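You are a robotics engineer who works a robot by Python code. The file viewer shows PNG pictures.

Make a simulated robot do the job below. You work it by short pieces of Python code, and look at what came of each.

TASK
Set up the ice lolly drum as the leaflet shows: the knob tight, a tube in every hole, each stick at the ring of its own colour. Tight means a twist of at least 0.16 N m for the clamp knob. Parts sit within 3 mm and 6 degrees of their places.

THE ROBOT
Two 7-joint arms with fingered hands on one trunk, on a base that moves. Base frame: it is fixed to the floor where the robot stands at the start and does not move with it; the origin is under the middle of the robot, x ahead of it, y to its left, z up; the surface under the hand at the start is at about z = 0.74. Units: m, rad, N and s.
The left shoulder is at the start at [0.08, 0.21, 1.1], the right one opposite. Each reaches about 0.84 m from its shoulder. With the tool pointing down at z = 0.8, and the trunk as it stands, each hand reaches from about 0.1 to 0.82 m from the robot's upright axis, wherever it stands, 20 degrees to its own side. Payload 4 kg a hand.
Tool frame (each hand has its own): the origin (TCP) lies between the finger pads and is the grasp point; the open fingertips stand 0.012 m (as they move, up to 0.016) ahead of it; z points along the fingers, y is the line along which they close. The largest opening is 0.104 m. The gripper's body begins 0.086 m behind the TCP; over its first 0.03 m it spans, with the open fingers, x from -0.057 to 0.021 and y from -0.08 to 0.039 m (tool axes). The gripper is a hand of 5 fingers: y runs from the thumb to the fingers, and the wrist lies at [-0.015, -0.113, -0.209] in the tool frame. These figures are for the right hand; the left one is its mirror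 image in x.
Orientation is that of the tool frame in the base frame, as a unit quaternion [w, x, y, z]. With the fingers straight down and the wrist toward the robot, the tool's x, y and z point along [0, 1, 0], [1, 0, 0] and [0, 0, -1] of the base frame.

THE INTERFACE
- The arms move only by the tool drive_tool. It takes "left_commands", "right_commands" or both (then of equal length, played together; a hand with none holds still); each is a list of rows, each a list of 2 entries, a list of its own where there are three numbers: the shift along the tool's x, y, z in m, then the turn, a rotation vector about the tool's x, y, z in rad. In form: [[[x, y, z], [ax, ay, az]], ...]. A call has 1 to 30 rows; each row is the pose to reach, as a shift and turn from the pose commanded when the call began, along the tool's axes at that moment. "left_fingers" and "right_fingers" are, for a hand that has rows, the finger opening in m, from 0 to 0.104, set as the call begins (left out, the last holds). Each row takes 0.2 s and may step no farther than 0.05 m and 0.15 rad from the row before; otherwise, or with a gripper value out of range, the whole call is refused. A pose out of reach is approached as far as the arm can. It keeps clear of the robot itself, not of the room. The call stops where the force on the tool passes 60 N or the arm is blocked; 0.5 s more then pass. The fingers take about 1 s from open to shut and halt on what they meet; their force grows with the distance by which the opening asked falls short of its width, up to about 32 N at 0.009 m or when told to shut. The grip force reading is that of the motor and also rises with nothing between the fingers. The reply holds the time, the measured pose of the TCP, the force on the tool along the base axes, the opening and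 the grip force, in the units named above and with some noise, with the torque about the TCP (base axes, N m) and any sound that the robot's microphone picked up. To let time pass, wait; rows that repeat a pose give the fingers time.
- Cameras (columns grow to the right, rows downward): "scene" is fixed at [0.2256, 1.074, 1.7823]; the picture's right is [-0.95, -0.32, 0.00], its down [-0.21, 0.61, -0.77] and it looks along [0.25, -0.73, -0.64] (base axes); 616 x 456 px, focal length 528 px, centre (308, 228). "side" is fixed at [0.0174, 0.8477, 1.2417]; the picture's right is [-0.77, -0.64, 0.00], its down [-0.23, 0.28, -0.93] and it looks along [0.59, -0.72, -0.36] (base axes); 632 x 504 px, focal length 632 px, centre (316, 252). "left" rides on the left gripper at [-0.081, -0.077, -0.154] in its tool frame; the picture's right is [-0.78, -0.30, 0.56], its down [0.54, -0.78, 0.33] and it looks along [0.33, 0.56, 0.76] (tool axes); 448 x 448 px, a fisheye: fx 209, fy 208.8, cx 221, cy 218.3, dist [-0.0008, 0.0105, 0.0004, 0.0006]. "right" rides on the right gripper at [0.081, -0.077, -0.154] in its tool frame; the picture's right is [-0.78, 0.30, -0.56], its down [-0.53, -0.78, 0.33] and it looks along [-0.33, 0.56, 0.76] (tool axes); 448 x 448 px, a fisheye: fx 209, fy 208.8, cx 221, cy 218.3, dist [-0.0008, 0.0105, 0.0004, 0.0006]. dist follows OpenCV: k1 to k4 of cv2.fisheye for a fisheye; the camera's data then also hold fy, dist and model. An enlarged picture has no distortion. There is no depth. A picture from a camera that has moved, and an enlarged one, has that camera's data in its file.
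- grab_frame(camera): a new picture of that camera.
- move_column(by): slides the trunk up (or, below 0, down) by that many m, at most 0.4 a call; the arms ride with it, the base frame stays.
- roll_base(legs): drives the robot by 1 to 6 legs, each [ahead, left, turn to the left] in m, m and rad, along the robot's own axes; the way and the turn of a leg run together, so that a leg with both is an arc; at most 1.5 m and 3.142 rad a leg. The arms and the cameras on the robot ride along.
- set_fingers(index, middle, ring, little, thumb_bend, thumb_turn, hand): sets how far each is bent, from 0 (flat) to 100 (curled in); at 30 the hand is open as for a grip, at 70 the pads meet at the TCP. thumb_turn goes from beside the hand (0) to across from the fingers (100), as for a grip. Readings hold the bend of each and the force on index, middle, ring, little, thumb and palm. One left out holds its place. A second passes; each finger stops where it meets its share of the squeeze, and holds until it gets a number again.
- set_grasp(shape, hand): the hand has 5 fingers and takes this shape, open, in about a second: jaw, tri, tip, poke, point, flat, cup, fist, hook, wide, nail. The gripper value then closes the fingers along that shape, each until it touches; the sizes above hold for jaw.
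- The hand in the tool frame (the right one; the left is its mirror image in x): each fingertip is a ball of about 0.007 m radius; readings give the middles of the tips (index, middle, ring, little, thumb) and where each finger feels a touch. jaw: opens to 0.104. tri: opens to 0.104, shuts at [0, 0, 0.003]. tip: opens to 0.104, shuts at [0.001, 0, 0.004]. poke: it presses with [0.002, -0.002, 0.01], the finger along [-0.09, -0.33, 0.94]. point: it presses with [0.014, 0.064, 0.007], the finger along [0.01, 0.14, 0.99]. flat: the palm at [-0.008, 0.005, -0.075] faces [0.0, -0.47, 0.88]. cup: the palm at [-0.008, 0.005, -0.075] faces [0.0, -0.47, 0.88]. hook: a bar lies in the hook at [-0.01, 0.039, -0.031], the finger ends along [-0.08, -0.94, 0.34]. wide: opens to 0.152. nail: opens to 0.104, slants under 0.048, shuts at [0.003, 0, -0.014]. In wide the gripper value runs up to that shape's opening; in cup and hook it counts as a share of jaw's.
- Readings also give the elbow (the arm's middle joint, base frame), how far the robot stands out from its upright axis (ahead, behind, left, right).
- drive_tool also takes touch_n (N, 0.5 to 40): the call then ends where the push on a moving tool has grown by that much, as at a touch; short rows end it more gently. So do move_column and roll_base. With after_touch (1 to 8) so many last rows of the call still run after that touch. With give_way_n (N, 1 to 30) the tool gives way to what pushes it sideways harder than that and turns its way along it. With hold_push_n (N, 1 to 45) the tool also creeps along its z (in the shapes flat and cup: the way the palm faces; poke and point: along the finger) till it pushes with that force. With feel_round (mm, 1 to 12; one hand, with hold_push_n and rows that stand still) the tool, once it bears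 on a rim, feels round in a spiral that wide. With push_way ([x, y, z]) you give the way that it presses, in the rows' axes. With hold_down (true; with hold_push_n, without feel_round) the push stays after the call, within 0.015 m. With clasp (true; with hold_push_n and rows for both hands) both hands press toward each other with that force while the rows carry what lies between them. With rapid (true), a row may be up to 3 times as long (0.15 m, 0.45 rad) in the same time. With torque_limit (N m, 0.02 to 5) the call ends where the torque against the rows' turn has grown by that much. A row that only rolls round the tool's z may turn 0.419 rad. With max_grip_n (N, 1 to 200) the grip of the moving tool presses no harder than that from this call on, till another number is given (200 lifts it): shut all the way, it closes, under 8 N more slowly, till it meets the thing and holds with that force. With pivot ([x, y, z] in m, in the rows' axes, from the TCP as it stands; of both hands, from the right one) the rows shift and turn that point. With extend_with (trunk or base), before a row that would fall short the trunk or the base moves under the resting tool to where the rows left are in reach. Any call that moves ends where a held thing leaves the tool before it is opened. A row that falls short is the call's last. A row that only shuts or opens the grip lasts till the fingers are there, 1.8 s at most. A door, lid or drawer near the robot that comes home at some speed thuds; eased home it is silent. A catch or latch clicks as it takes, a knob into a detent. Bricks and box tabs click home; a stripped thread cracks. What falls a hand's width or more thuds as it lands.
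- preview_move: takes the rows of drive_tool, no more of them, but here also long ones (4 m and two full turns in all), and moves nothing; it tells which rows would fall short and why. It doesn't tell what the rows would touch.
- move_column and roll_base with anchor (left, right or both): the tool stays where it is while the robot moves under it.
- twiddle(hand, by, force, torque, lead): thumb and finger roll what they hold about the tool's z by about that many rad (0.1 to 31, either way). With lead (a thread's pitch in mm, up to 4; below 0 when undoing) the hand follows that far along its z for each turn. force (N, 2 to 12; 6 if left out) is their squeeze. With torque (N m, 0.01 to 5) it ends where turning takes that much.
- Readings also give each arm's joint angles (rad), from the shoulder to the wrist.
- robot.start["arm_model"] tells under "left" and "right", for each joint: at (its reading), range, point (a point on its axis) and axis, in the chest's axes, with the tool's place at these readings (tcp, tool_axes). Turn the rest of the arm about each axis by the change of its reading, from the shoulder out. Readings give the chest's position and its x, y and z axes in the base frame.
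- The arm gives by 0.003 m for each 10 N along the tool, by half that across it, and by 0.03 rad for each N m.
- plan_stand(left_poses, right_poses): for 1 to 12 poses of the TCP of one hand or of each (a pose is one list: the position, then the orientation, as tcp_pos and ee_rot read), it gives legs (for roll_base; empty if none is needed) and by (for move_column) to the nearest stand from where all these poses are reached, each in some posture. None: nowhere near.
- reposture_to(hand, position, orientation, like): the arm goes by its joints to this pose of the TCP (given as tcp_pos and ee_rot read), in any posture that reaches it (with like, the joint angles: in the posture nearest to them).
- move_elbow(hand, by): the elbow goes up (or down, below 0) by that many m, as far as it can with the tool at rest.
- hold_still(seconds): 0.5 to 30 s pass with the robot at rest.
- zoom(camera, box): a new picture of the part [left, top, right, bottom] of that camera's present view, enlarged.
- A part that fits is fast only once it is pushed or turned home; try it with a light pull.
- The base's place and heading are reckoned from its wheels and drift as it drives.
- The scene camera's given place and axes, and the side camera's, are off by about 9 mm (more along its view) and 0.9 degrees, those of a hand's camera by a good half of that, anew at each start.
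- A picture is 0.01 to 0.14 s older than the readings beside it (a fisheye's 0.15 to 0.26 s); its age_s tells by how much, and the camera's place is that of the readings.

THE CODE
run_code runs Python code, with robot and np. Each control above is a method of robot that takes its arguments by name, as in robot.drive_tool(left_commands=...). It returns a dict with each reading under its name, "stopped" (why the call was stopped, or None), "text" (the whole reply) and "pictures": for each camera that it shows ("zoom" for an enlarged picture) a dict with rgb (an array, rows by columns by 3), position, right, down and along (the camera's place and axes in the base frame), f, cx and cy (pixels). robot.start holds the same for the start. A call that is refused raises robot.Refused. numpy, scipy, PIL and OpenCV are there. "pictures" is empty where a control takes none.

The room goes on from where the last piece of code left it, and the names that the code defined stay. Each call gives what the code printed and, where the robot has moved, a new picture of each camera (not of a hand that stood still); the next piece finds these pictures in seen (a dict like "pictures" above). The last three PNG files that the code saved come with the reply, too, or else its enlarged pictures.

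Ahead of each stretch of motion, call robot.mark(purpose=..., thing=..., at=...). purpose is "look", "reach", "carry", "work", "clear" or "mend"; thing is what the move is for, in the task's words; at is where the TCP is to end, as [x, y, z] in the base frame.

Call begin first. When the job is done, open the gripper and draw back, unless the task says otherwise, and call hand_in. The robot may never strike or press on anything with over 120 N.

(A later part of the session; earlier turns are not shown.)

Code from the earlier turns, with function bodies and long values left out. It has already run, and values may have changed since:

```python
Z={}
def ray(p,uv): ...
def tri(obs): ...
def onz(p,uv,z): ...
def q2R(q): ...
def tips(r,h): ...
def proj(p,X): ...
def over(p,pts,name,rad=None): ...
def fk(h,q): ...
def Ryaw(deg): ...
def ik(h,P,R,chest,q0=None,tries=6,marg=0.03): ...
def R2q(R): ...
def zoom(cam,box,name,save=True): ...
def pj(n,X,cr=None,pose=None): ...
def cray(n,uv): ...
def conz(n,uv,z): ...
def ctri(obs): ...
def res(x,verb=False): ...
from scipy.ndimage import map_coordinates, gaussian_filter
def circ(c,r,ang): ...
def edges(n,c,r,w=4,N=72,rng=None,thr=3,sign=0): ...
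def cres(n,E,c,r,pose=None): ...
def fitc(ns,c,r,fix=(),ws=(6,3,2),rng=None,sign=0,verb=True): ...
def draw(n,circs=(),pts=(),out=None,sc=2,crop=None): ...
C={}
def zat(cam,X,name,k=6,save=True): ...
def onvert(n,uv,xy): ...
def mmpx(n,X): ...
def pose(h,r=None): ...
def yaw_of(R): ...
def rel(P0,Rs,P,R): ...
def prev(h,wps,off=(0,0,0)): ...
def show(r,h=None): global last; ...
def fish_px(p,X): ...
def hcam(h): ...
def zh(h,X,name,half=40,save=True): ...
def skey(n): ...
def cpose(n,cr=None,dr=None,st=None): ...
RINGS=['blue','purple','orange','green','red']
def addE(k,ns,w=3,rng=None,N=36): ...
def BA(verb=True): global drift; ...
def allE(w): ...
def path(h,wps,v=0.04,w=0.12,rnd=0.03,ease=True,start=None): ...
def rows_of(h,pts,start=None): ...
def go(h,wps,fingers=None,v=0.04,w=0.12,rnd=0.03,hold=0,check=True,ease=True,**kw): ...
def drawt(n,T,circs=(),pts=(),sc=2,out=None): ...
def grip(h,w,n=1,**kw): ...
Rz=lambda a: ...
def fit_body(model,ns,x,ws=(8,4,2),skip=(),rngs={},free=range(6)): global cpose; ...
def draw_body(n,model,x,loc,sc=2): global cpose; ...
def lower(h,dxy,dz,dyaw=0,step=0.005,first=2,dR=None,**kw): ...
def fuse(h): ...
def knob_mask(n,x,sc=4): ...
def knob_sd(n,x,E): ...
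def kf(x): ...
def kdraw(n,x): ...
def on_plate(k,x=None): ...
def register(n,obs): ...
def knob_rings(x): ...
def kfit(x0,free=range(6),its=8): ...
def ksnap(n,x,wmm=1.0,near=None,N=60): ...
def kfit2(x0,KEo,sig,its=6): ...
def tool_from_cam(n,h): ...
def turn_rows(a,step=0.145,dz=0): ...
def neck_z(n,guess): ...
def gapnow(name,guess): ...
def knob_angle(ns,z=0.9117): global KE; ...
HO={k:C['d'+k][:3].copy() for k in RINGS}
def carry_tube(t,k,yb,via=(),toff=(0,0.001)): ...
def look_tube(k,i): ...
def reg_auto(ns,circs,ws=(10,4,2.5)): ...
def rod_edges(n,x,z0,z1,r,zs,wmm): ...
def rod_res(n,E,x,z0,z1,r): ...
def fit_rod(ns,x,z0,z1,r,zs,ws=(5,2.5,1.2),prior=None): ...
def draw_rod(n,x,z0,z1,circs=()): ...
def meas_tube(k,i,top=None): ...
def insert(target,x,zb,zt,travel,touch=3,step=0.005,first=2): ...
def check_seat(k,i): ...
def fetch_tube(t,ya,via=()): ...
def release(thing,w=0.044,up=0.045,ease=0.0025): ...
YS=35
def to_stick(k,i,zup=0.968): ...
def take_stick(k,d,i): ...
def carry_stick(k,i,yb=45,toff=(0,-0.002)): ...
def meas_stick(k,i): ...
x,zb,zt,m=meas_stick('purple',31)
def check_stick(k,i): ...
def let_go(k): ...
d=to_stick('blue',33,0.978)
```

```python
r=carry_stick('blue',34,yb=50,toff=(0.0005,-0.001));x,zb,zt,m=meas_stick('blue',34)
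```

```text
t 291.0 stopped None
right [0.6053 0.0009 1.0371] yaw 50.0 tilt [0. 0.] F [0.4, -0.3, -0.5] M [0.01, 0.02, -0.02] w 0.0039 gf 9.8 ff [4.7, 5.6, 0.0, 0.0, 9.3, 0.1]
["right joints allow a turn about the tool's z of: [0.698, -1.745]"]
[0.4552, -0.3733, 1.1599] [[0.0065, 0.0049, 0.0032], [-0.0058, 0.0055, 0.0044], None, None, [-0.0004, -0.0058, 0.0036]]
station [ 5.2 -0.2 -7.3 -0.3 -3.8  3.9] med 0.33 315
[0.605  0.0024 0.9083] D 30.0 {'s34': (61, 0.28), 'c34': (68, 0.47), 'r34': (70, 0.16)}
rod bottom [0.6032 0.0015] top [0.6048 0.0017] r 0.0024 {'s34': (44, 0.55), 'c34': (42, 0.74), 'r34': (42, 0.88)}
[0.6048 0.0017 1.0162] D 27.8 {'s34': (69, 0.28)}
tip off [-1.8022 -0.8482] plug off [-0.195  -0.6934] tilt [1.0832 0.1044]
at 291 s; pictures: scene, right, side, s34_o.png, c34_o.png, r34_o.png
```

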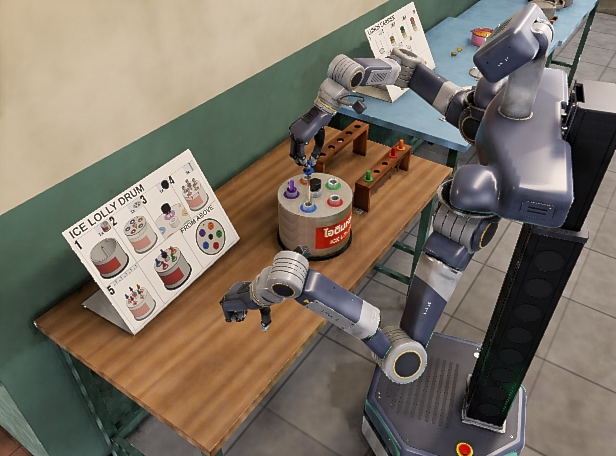

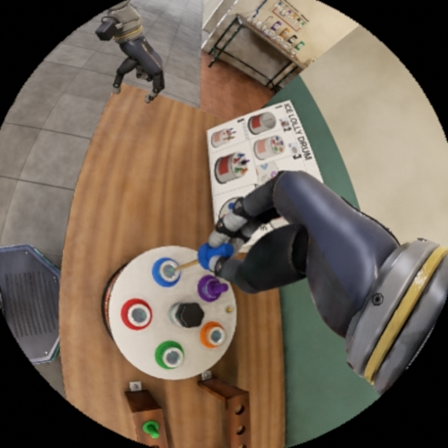

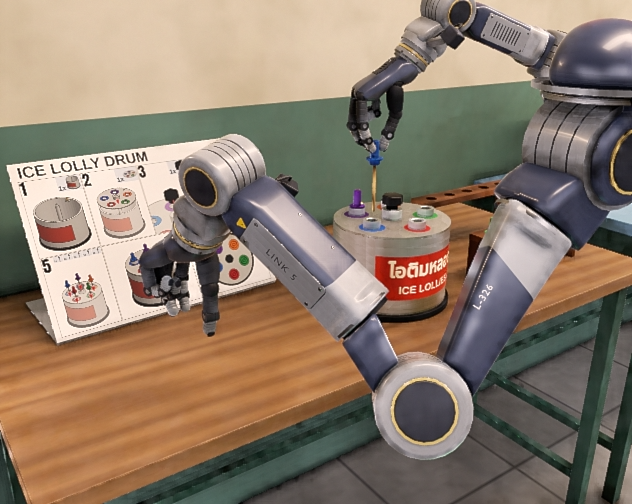

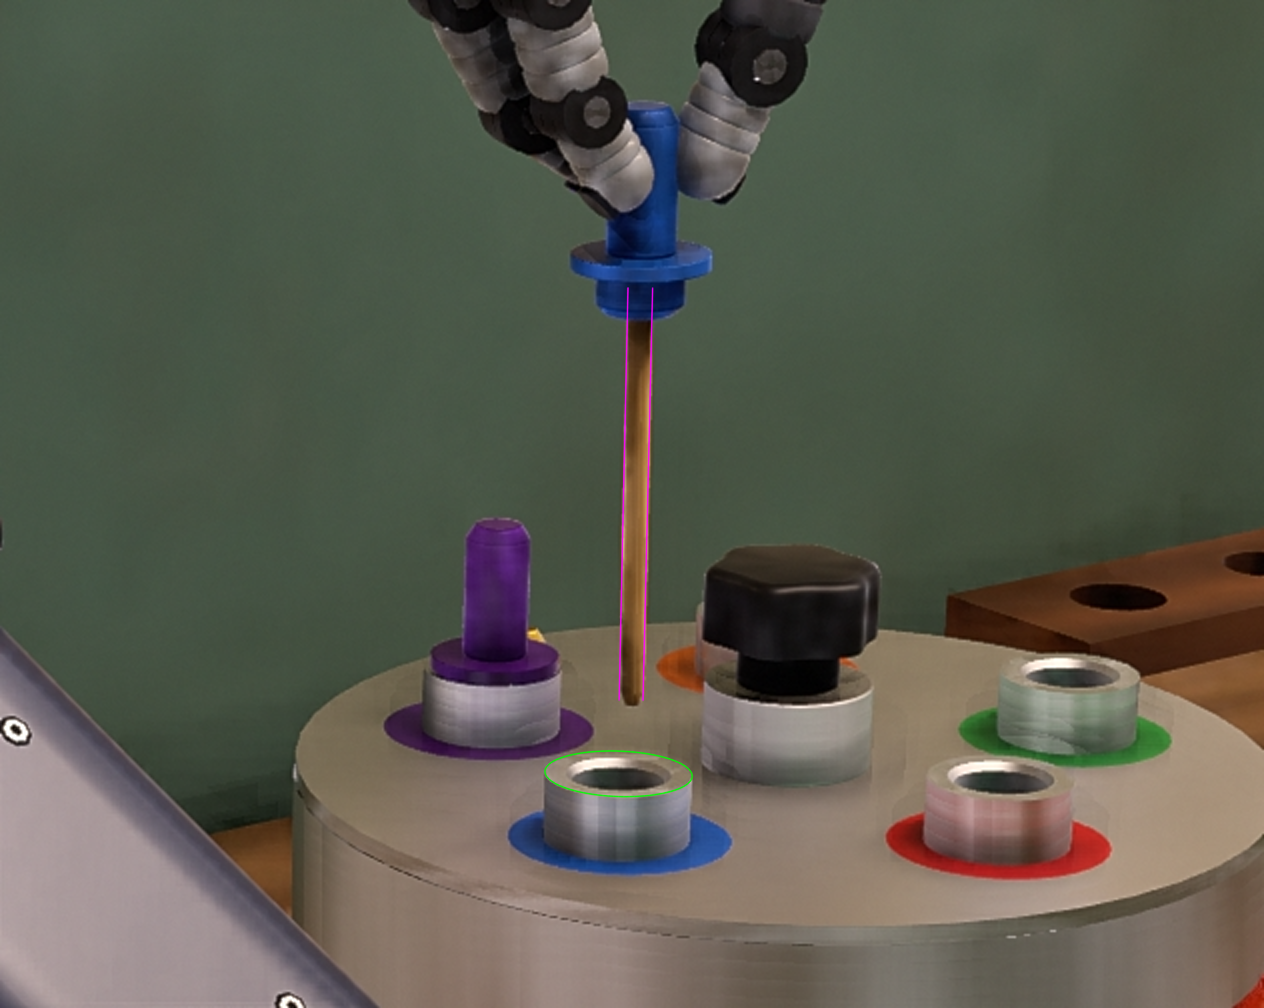

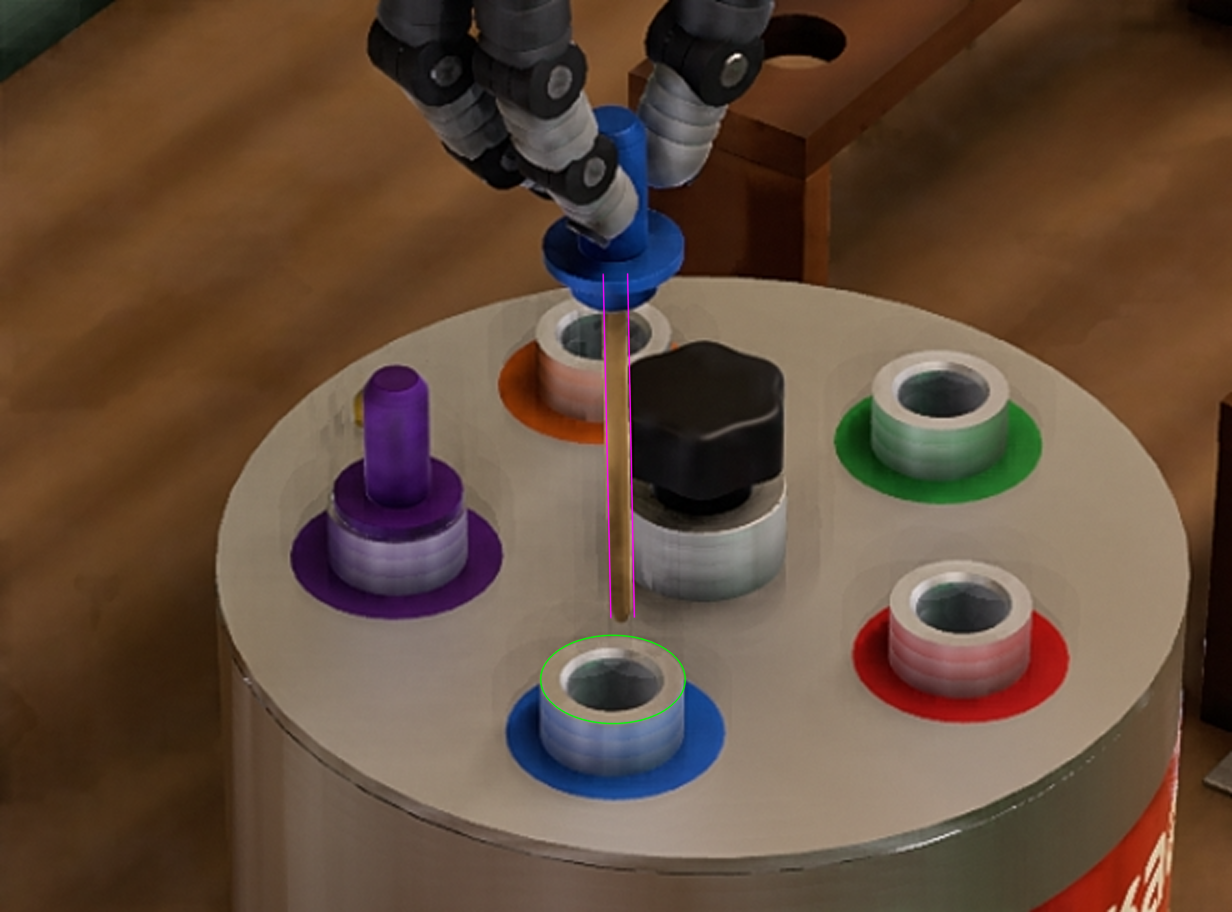

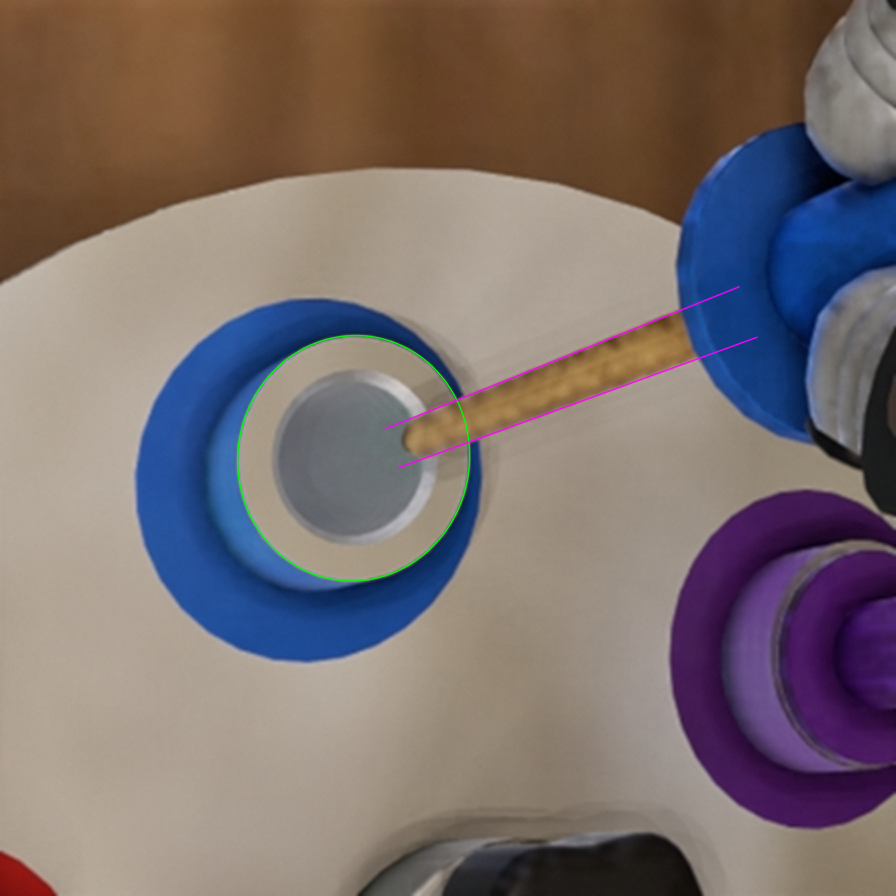

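```python
def shoot_stick(k,i):
    h=HO[k];zat('side',[h[0],h[1],0.965],'s%d'%i,4.2,False);zat('scene',[h[0],h[1],0.965],'c%d'%i,6.5,False);zh('right',[h[0],h[1],0.95],'r%d'%i,36,False)
    zh('right',[0.608,-0.064,0.894],'rr%d'%i,68,False);reg_auto(['r%d'%i,'rr%d'%i],[C['d'+q] for q in RINGS]);print([Z[c+str(i)]['age_s'] for c in 'scr'],Z['r%d'%i]['position'])
print(Z['r34']['position'],Z['rr34']['position'],Z['r34']['age_s'])
shoot_stick('blue',35);x,zb,zt,m=meas_stick('blue',35)
```

```text
[ 0.4937 -0.0047  1.1906] [ 0.4937 -0.0047  1.1906] 0.229
station [ 5.3 -0.2 -7.3 -0.2 -3.9  3.9] med 0.33 315
[0.042, 0.031, 0.229] [ 0.4937 -0.0047  1.1906]
[0.605  0.0023 0.9083] D 30.0 {'s35': (61, 0.28), 'c35': (68, 0.49), 'r35': (70, 0.15)}
rod bottom [0.6032 0.0015] top [0.6048 0.0017] r 0.0024 {'s35': (44, 0.64), 'c35': (43, 0.72), 'r35': (42, 0.88)}
[0.6048 0.0017 1.0162] D 27.8 {'s35': (71, 0.33)}
tip off [-1.7959 -0.8514] plug off [-0.2172 -0.6818] tilt [1.0641 0.1143]
at 291 s; pictures: s35_o.png, c35_o.png, r35_o.png
```

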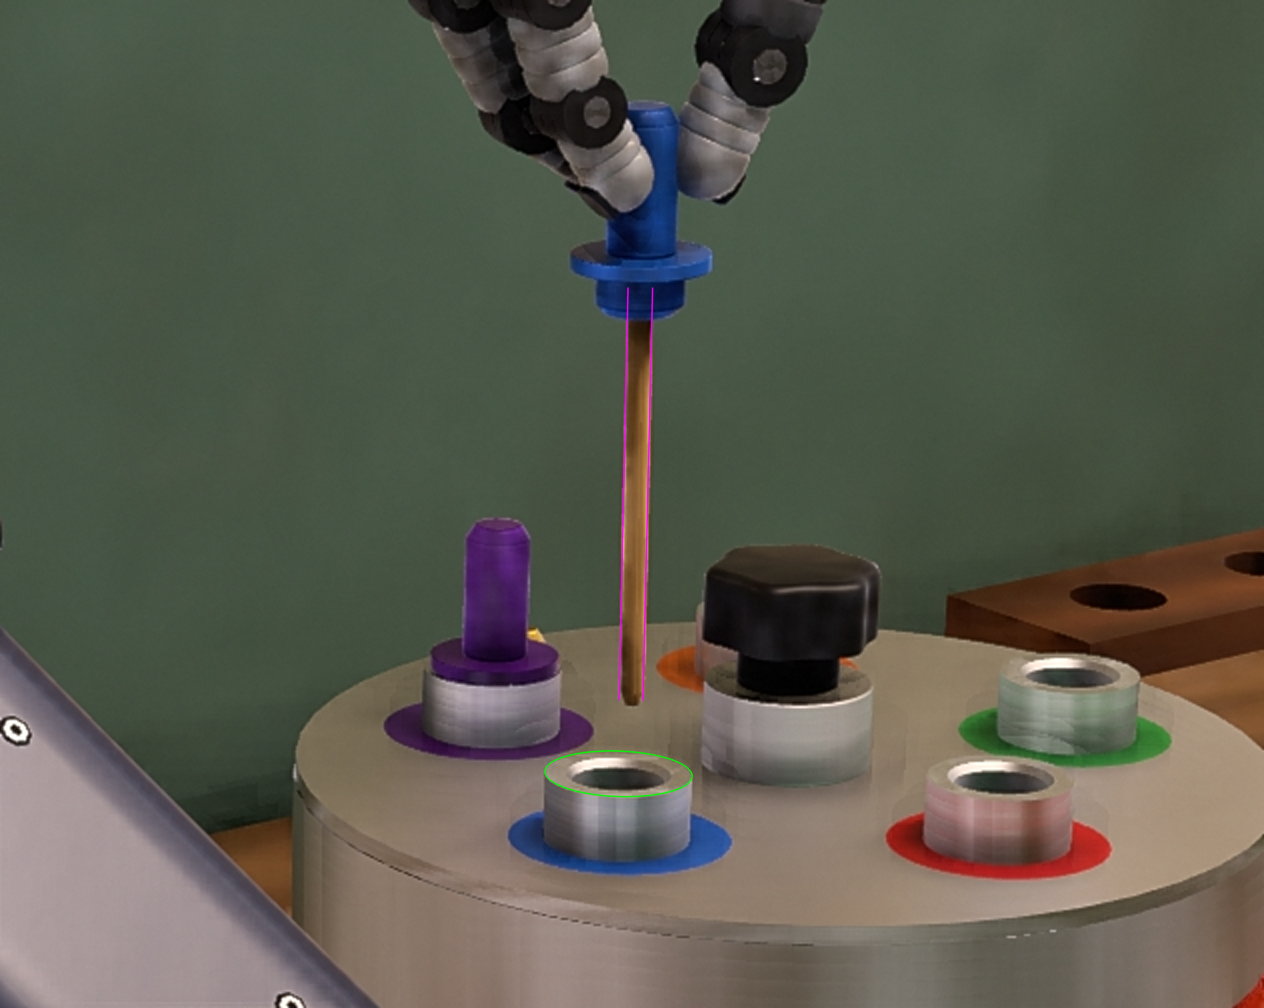

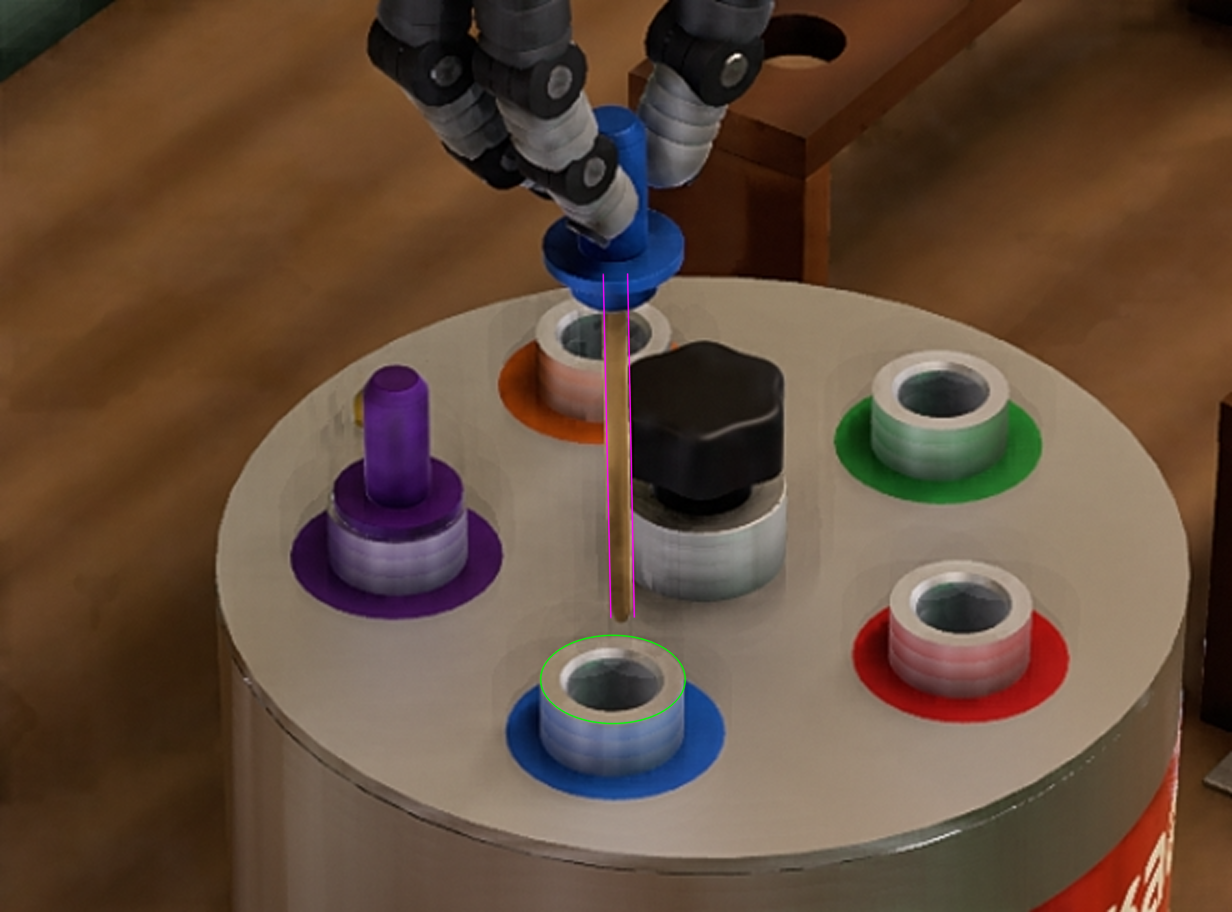

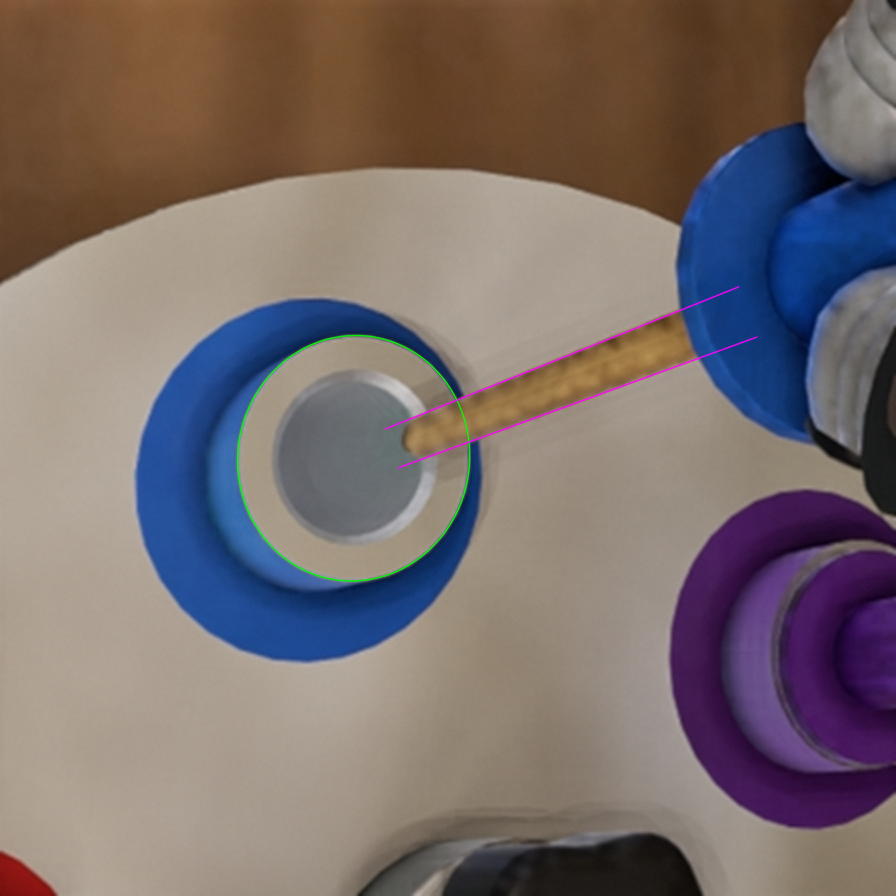

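```python
r=insert(m,x,zb,zt,0.1075,touch=3);check_stick('blue',36)
```

```text
dR [ 0.11 -1.06  0.  ] dxy [-0.3028  0.626 ]
t 296.2 stopped stopped in row 22 (right hand): the force on the tool changed by as much as was asked; the commanded pose now lies on the row's line, as far along as the tool got
right [0.6053 0.0026 0.9319] yaw 50.1 tilt [1.14 0.44] F [0.1, -0.4, 2.1] M [0.0, -0.01, 0.01] w 0.0048 gf 9.9 ff [5.0, 6.6, 0.1, 0.0, 10.2, 0.1]
["right joints allow a turn about the tool's z of: [2.967, -2.793]", "stopped in row 22 (right hand): the force on the tool changed by as much as was asked; the commanded pose now lies on the row's line, as far along as the tool got"]
at 296 s; pictures: scene, right, side, s36_o.png, c36_o.png
```

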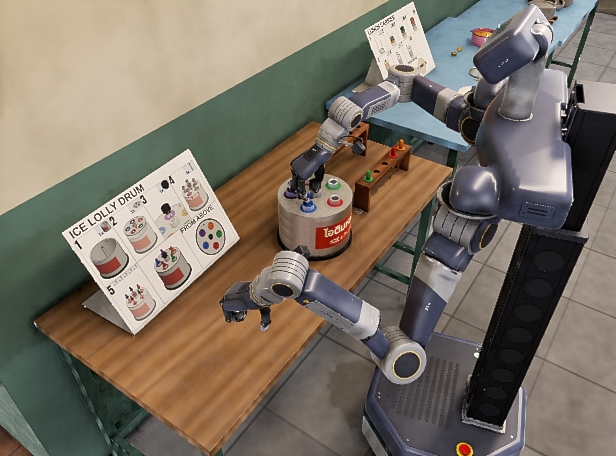

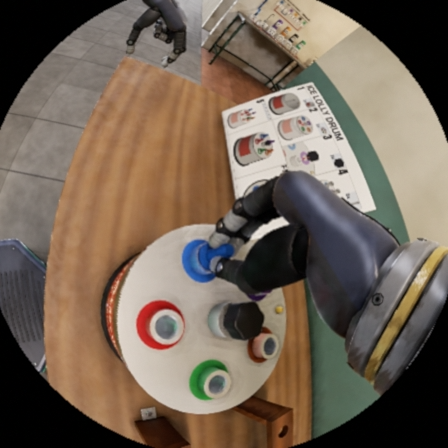

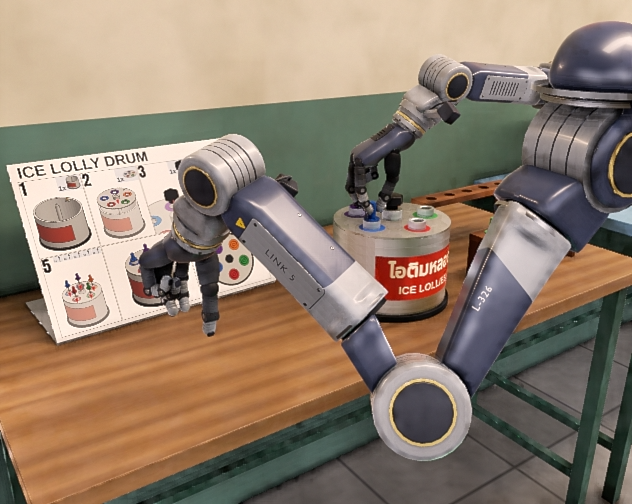

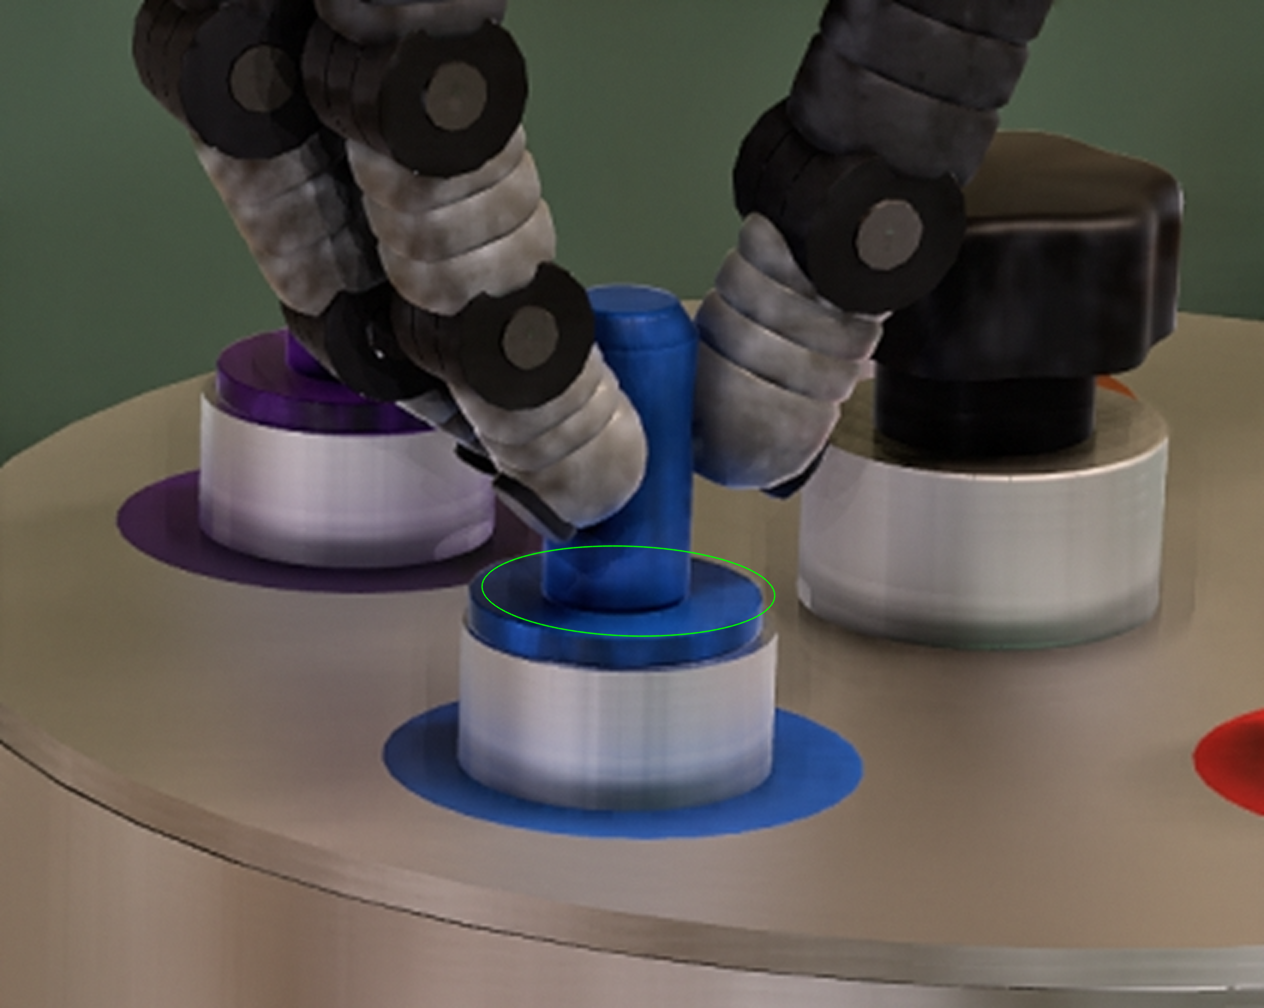

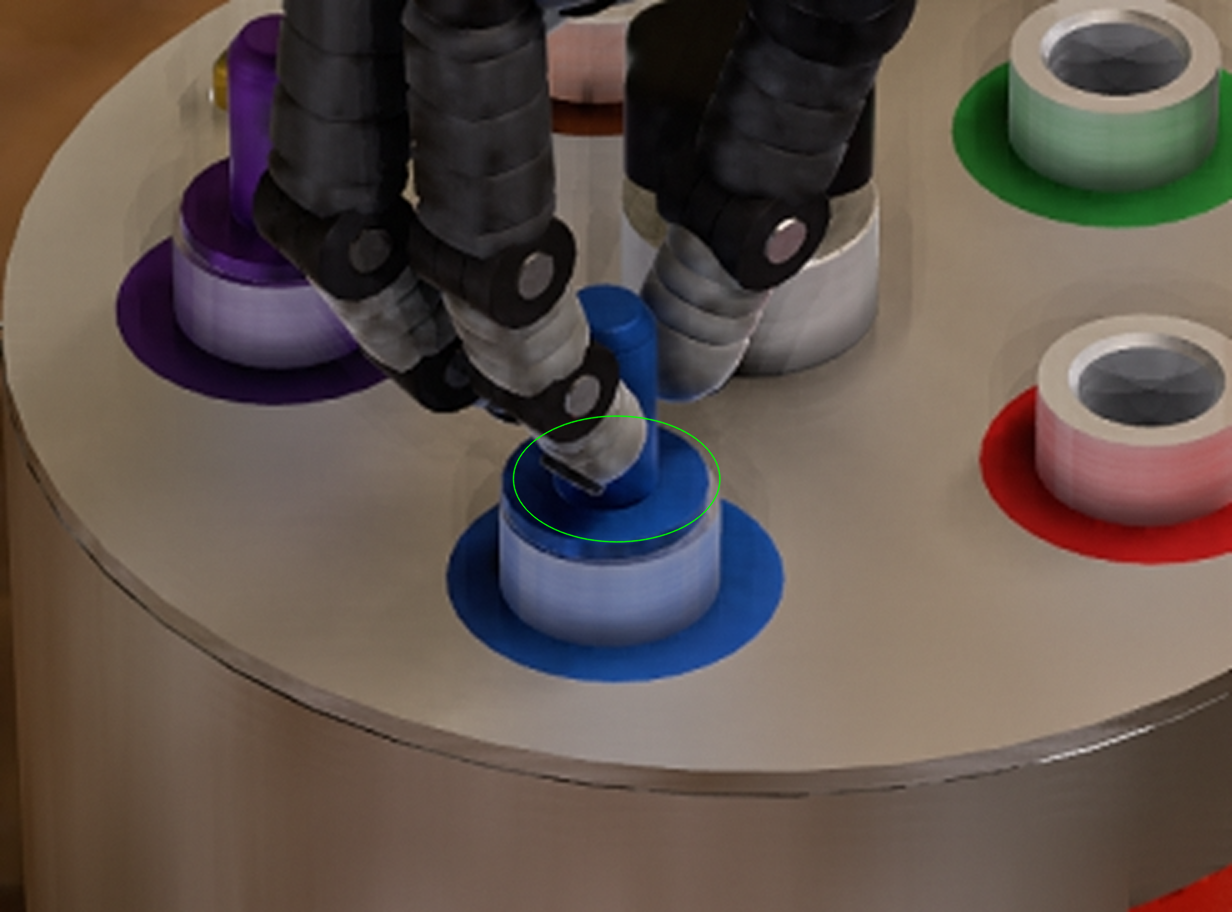

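```python
let_go('blue');d=to_stick('orange',37,0.978)
assert np.abs(d).max()<0.005
r=take_stick('orange',d+0.001*Ryaw(YS)[:2,1],37)
```

```text
t 298.5 stopped None
right [0.6058 0.0015 0.931 ] yaw 50.1 tilt [1.24 0.4 ] F [-0.1, 0.4, -0.8] M [0.01, -0.03, 0.02] w 0.0362 gf 0.0 ff [0.0, 0.0, 0.0, 0.0, 0.1, 0.0]
["right joints allow a turn about the tool's z of: [2.967, -2.793]"]
[[0.0092, 0.0259, 0.0044], [-0.0088, 0.0247, 0.0041]] [-0.0008, -0.0258, 0.0024]
t 302.3 stopped None
right [ 0.4442 -0.4729  0.8919] yaw 34.8 tilt [0.05 0.1 ] F [0.2, 0.4, -0.9] M [0.03, 0.01, 0.02] w 0.0362 gf 0.0 ff [0.1, 0.0, 0.1, 0.0, 0.0, 0.0]
["right joints allow a turn about the tool's z of: [1.745, -2.443]"]
[0.1121, -0.4511, 0.9599] [1.864, 1.066, -1.1, 1.667, 1.609, -1.655, -0.899]
tcp [ 0.4442 -0.4729  0.8919] by camera [ 0.4436 -0.4727  0.8913]
[ 0.4461 -0.4734  0.8393] D 27.8 {'r37': (72, 0.14)}
by camera [ 2.4573 -0.6577] by map [ 1.169  -1.2256]
t 304.0 stopped None
right [ 0.4471 -0.4738  0.8596] yaw 35.0 tilt [0.05 0.1 ] F [-0.1, 0.4, -0.3] M [0.0, 0.01, 0.01] w 0.0362 gf 0.0 ff [0.0, 0.1, 0.0, 0.0, 0.0, 0.0]
["right joints allow a turn about the tool's z of: [1.92, -2.443]"]
t 305.9 stopped None
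right [ 0.4469 -0.4738  0.8598] yaw 35.0 tilt [0.05 0.1 ] F [1.2, 0.1, 0.6] M [-0.01, -0.01, -0.03] w 0.004 gf 7.5 ff [4.5, 2.5, 0.1, 0.1, 6.7, 0.1]
["right joints allow a turn about the tool's z of: [1.92, -2.443]"]
[[0.0084, 0.0088, 0.0051], [-0.0081, 0.0073, 0.0042]] [0.0001, -0.0129, 0.0033]
[[0.006, 0.0046, 0.0051], [-0.0042, 0.0038, 0.0034], None, None, [0.0017, -0.0072, 0.0031]]
at 306 s; pictures: scene, right, side, r37_o.png, cg37_o.png, rg37_o.png
```

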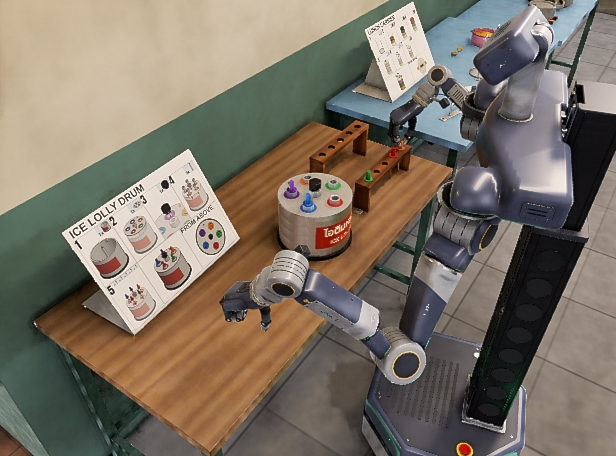

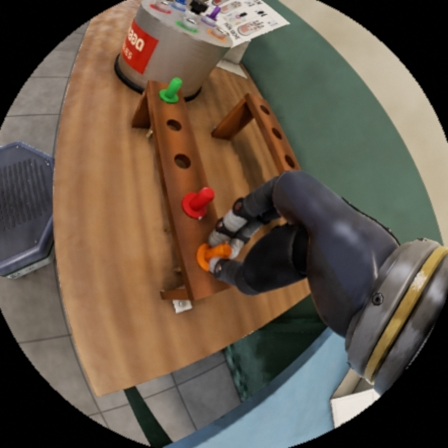

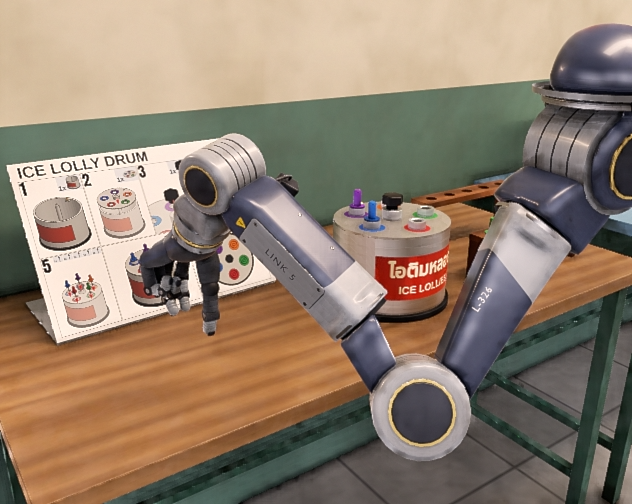

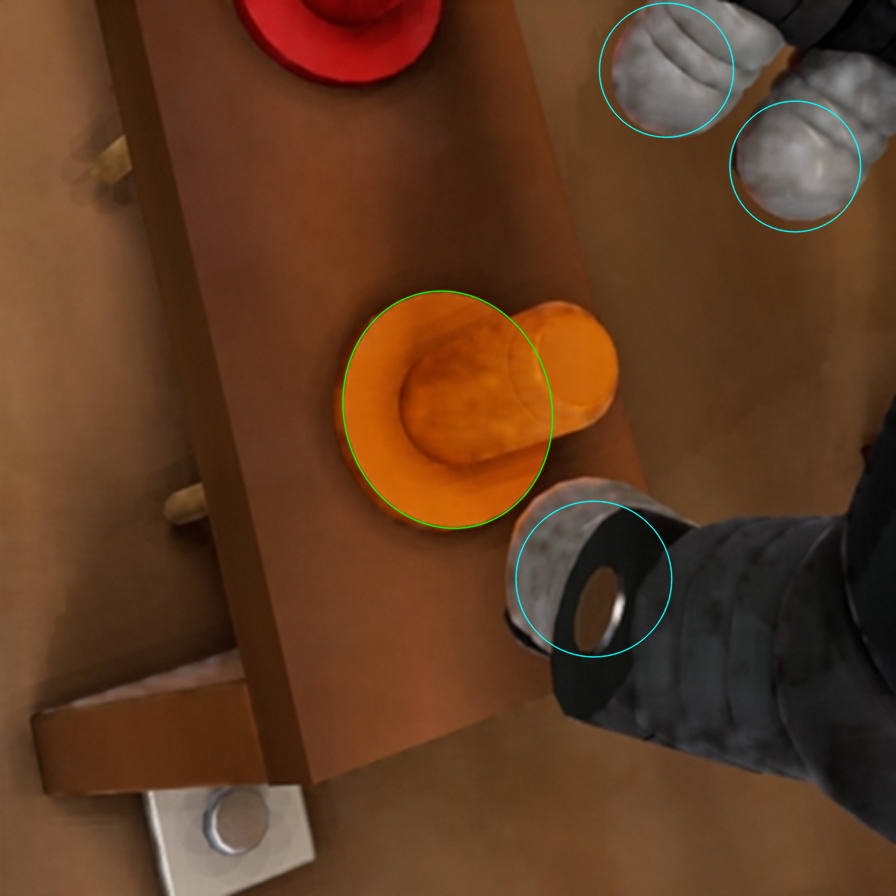

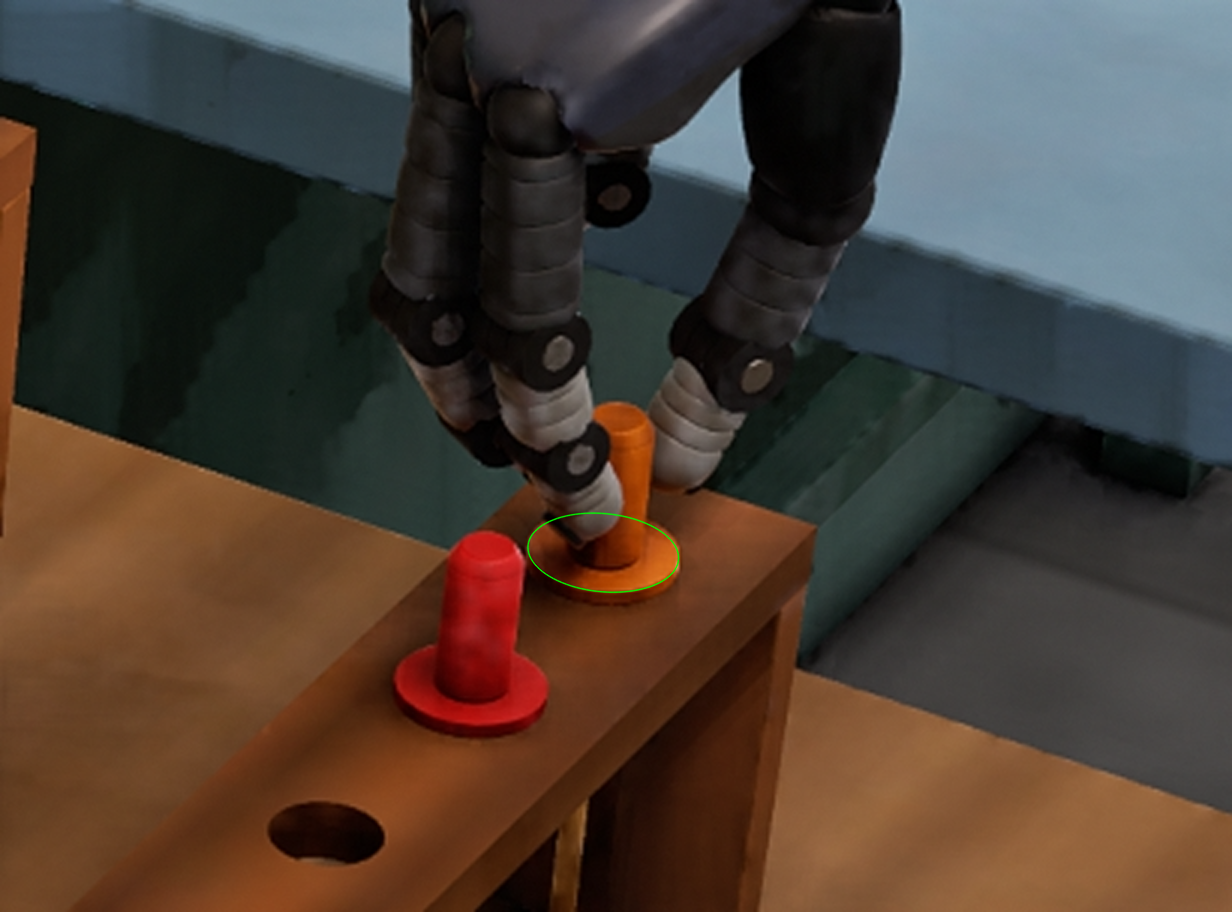

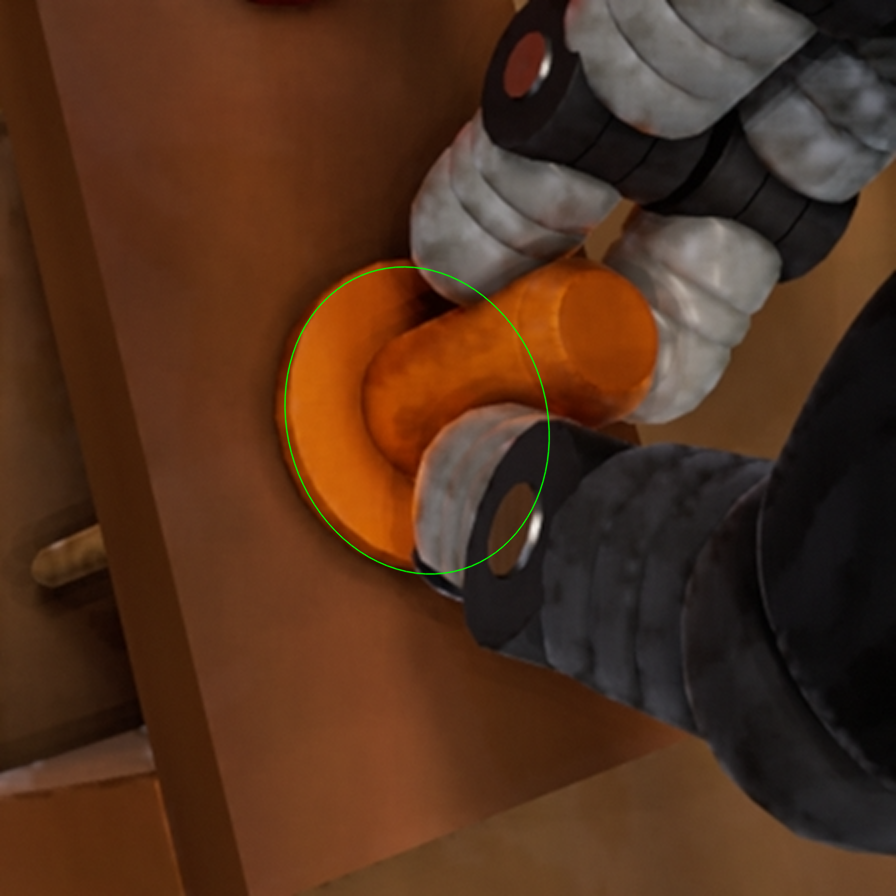

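```python
r=carry_stick('orange',38,yb=45,toff=(0.001,-0.001));x,zb,zt,m=meas_stick('orange',38)
```

```text
t 310.1 stopped None
right [ 0.6497 -0.1145  1.0349] yaw 45.0 tilt [-0.04 -0.11] F [0.6, -0.2, -0.3] M [0.02, 0.02, -0.01] w 0.0036 gf 10.1 ff [7.1, 4.4, 0.0, 0.1, 9.1, 0.1]
["right joints allow a turn about the tool's z of: [0.524, -1.571]"]
[0.4118, -0.4239, 1.1237] [[0.0065, 0.0055, 0.0037], [-0.0049, 0.0035, 0.004], None, None, [0.0008, -0.0053, 0.0032]]
station [ 4.8 -2.7 -7.4 -0.2  0.2  0.7] med 0.32 299
[ 0.6484 -0.1158  0.9083] D 30.0 {'s38': (18, 0.5), 'c38': (63, 0.59), 'r38': (66, 0.17)}
rod bottom [ 0.6434 -0.1196] top [ 0.6473 -0.1147] r 0.0023 {'s38': (43, 0.72), 'c38': (41, 0.83), 'r38': (44, 0.89)}
[ 0.6473 -0.1147  1.0154] D 27.8 {'s38': (28, 0.75)}
tip off [-5.0282 -3.7419] plug off [-1.0812  1.1181] tilt [2.6586 3.2724]
at 310 s; pictures: scene, right, side, s38_o.png, c38_o.png, r38_o.png
```

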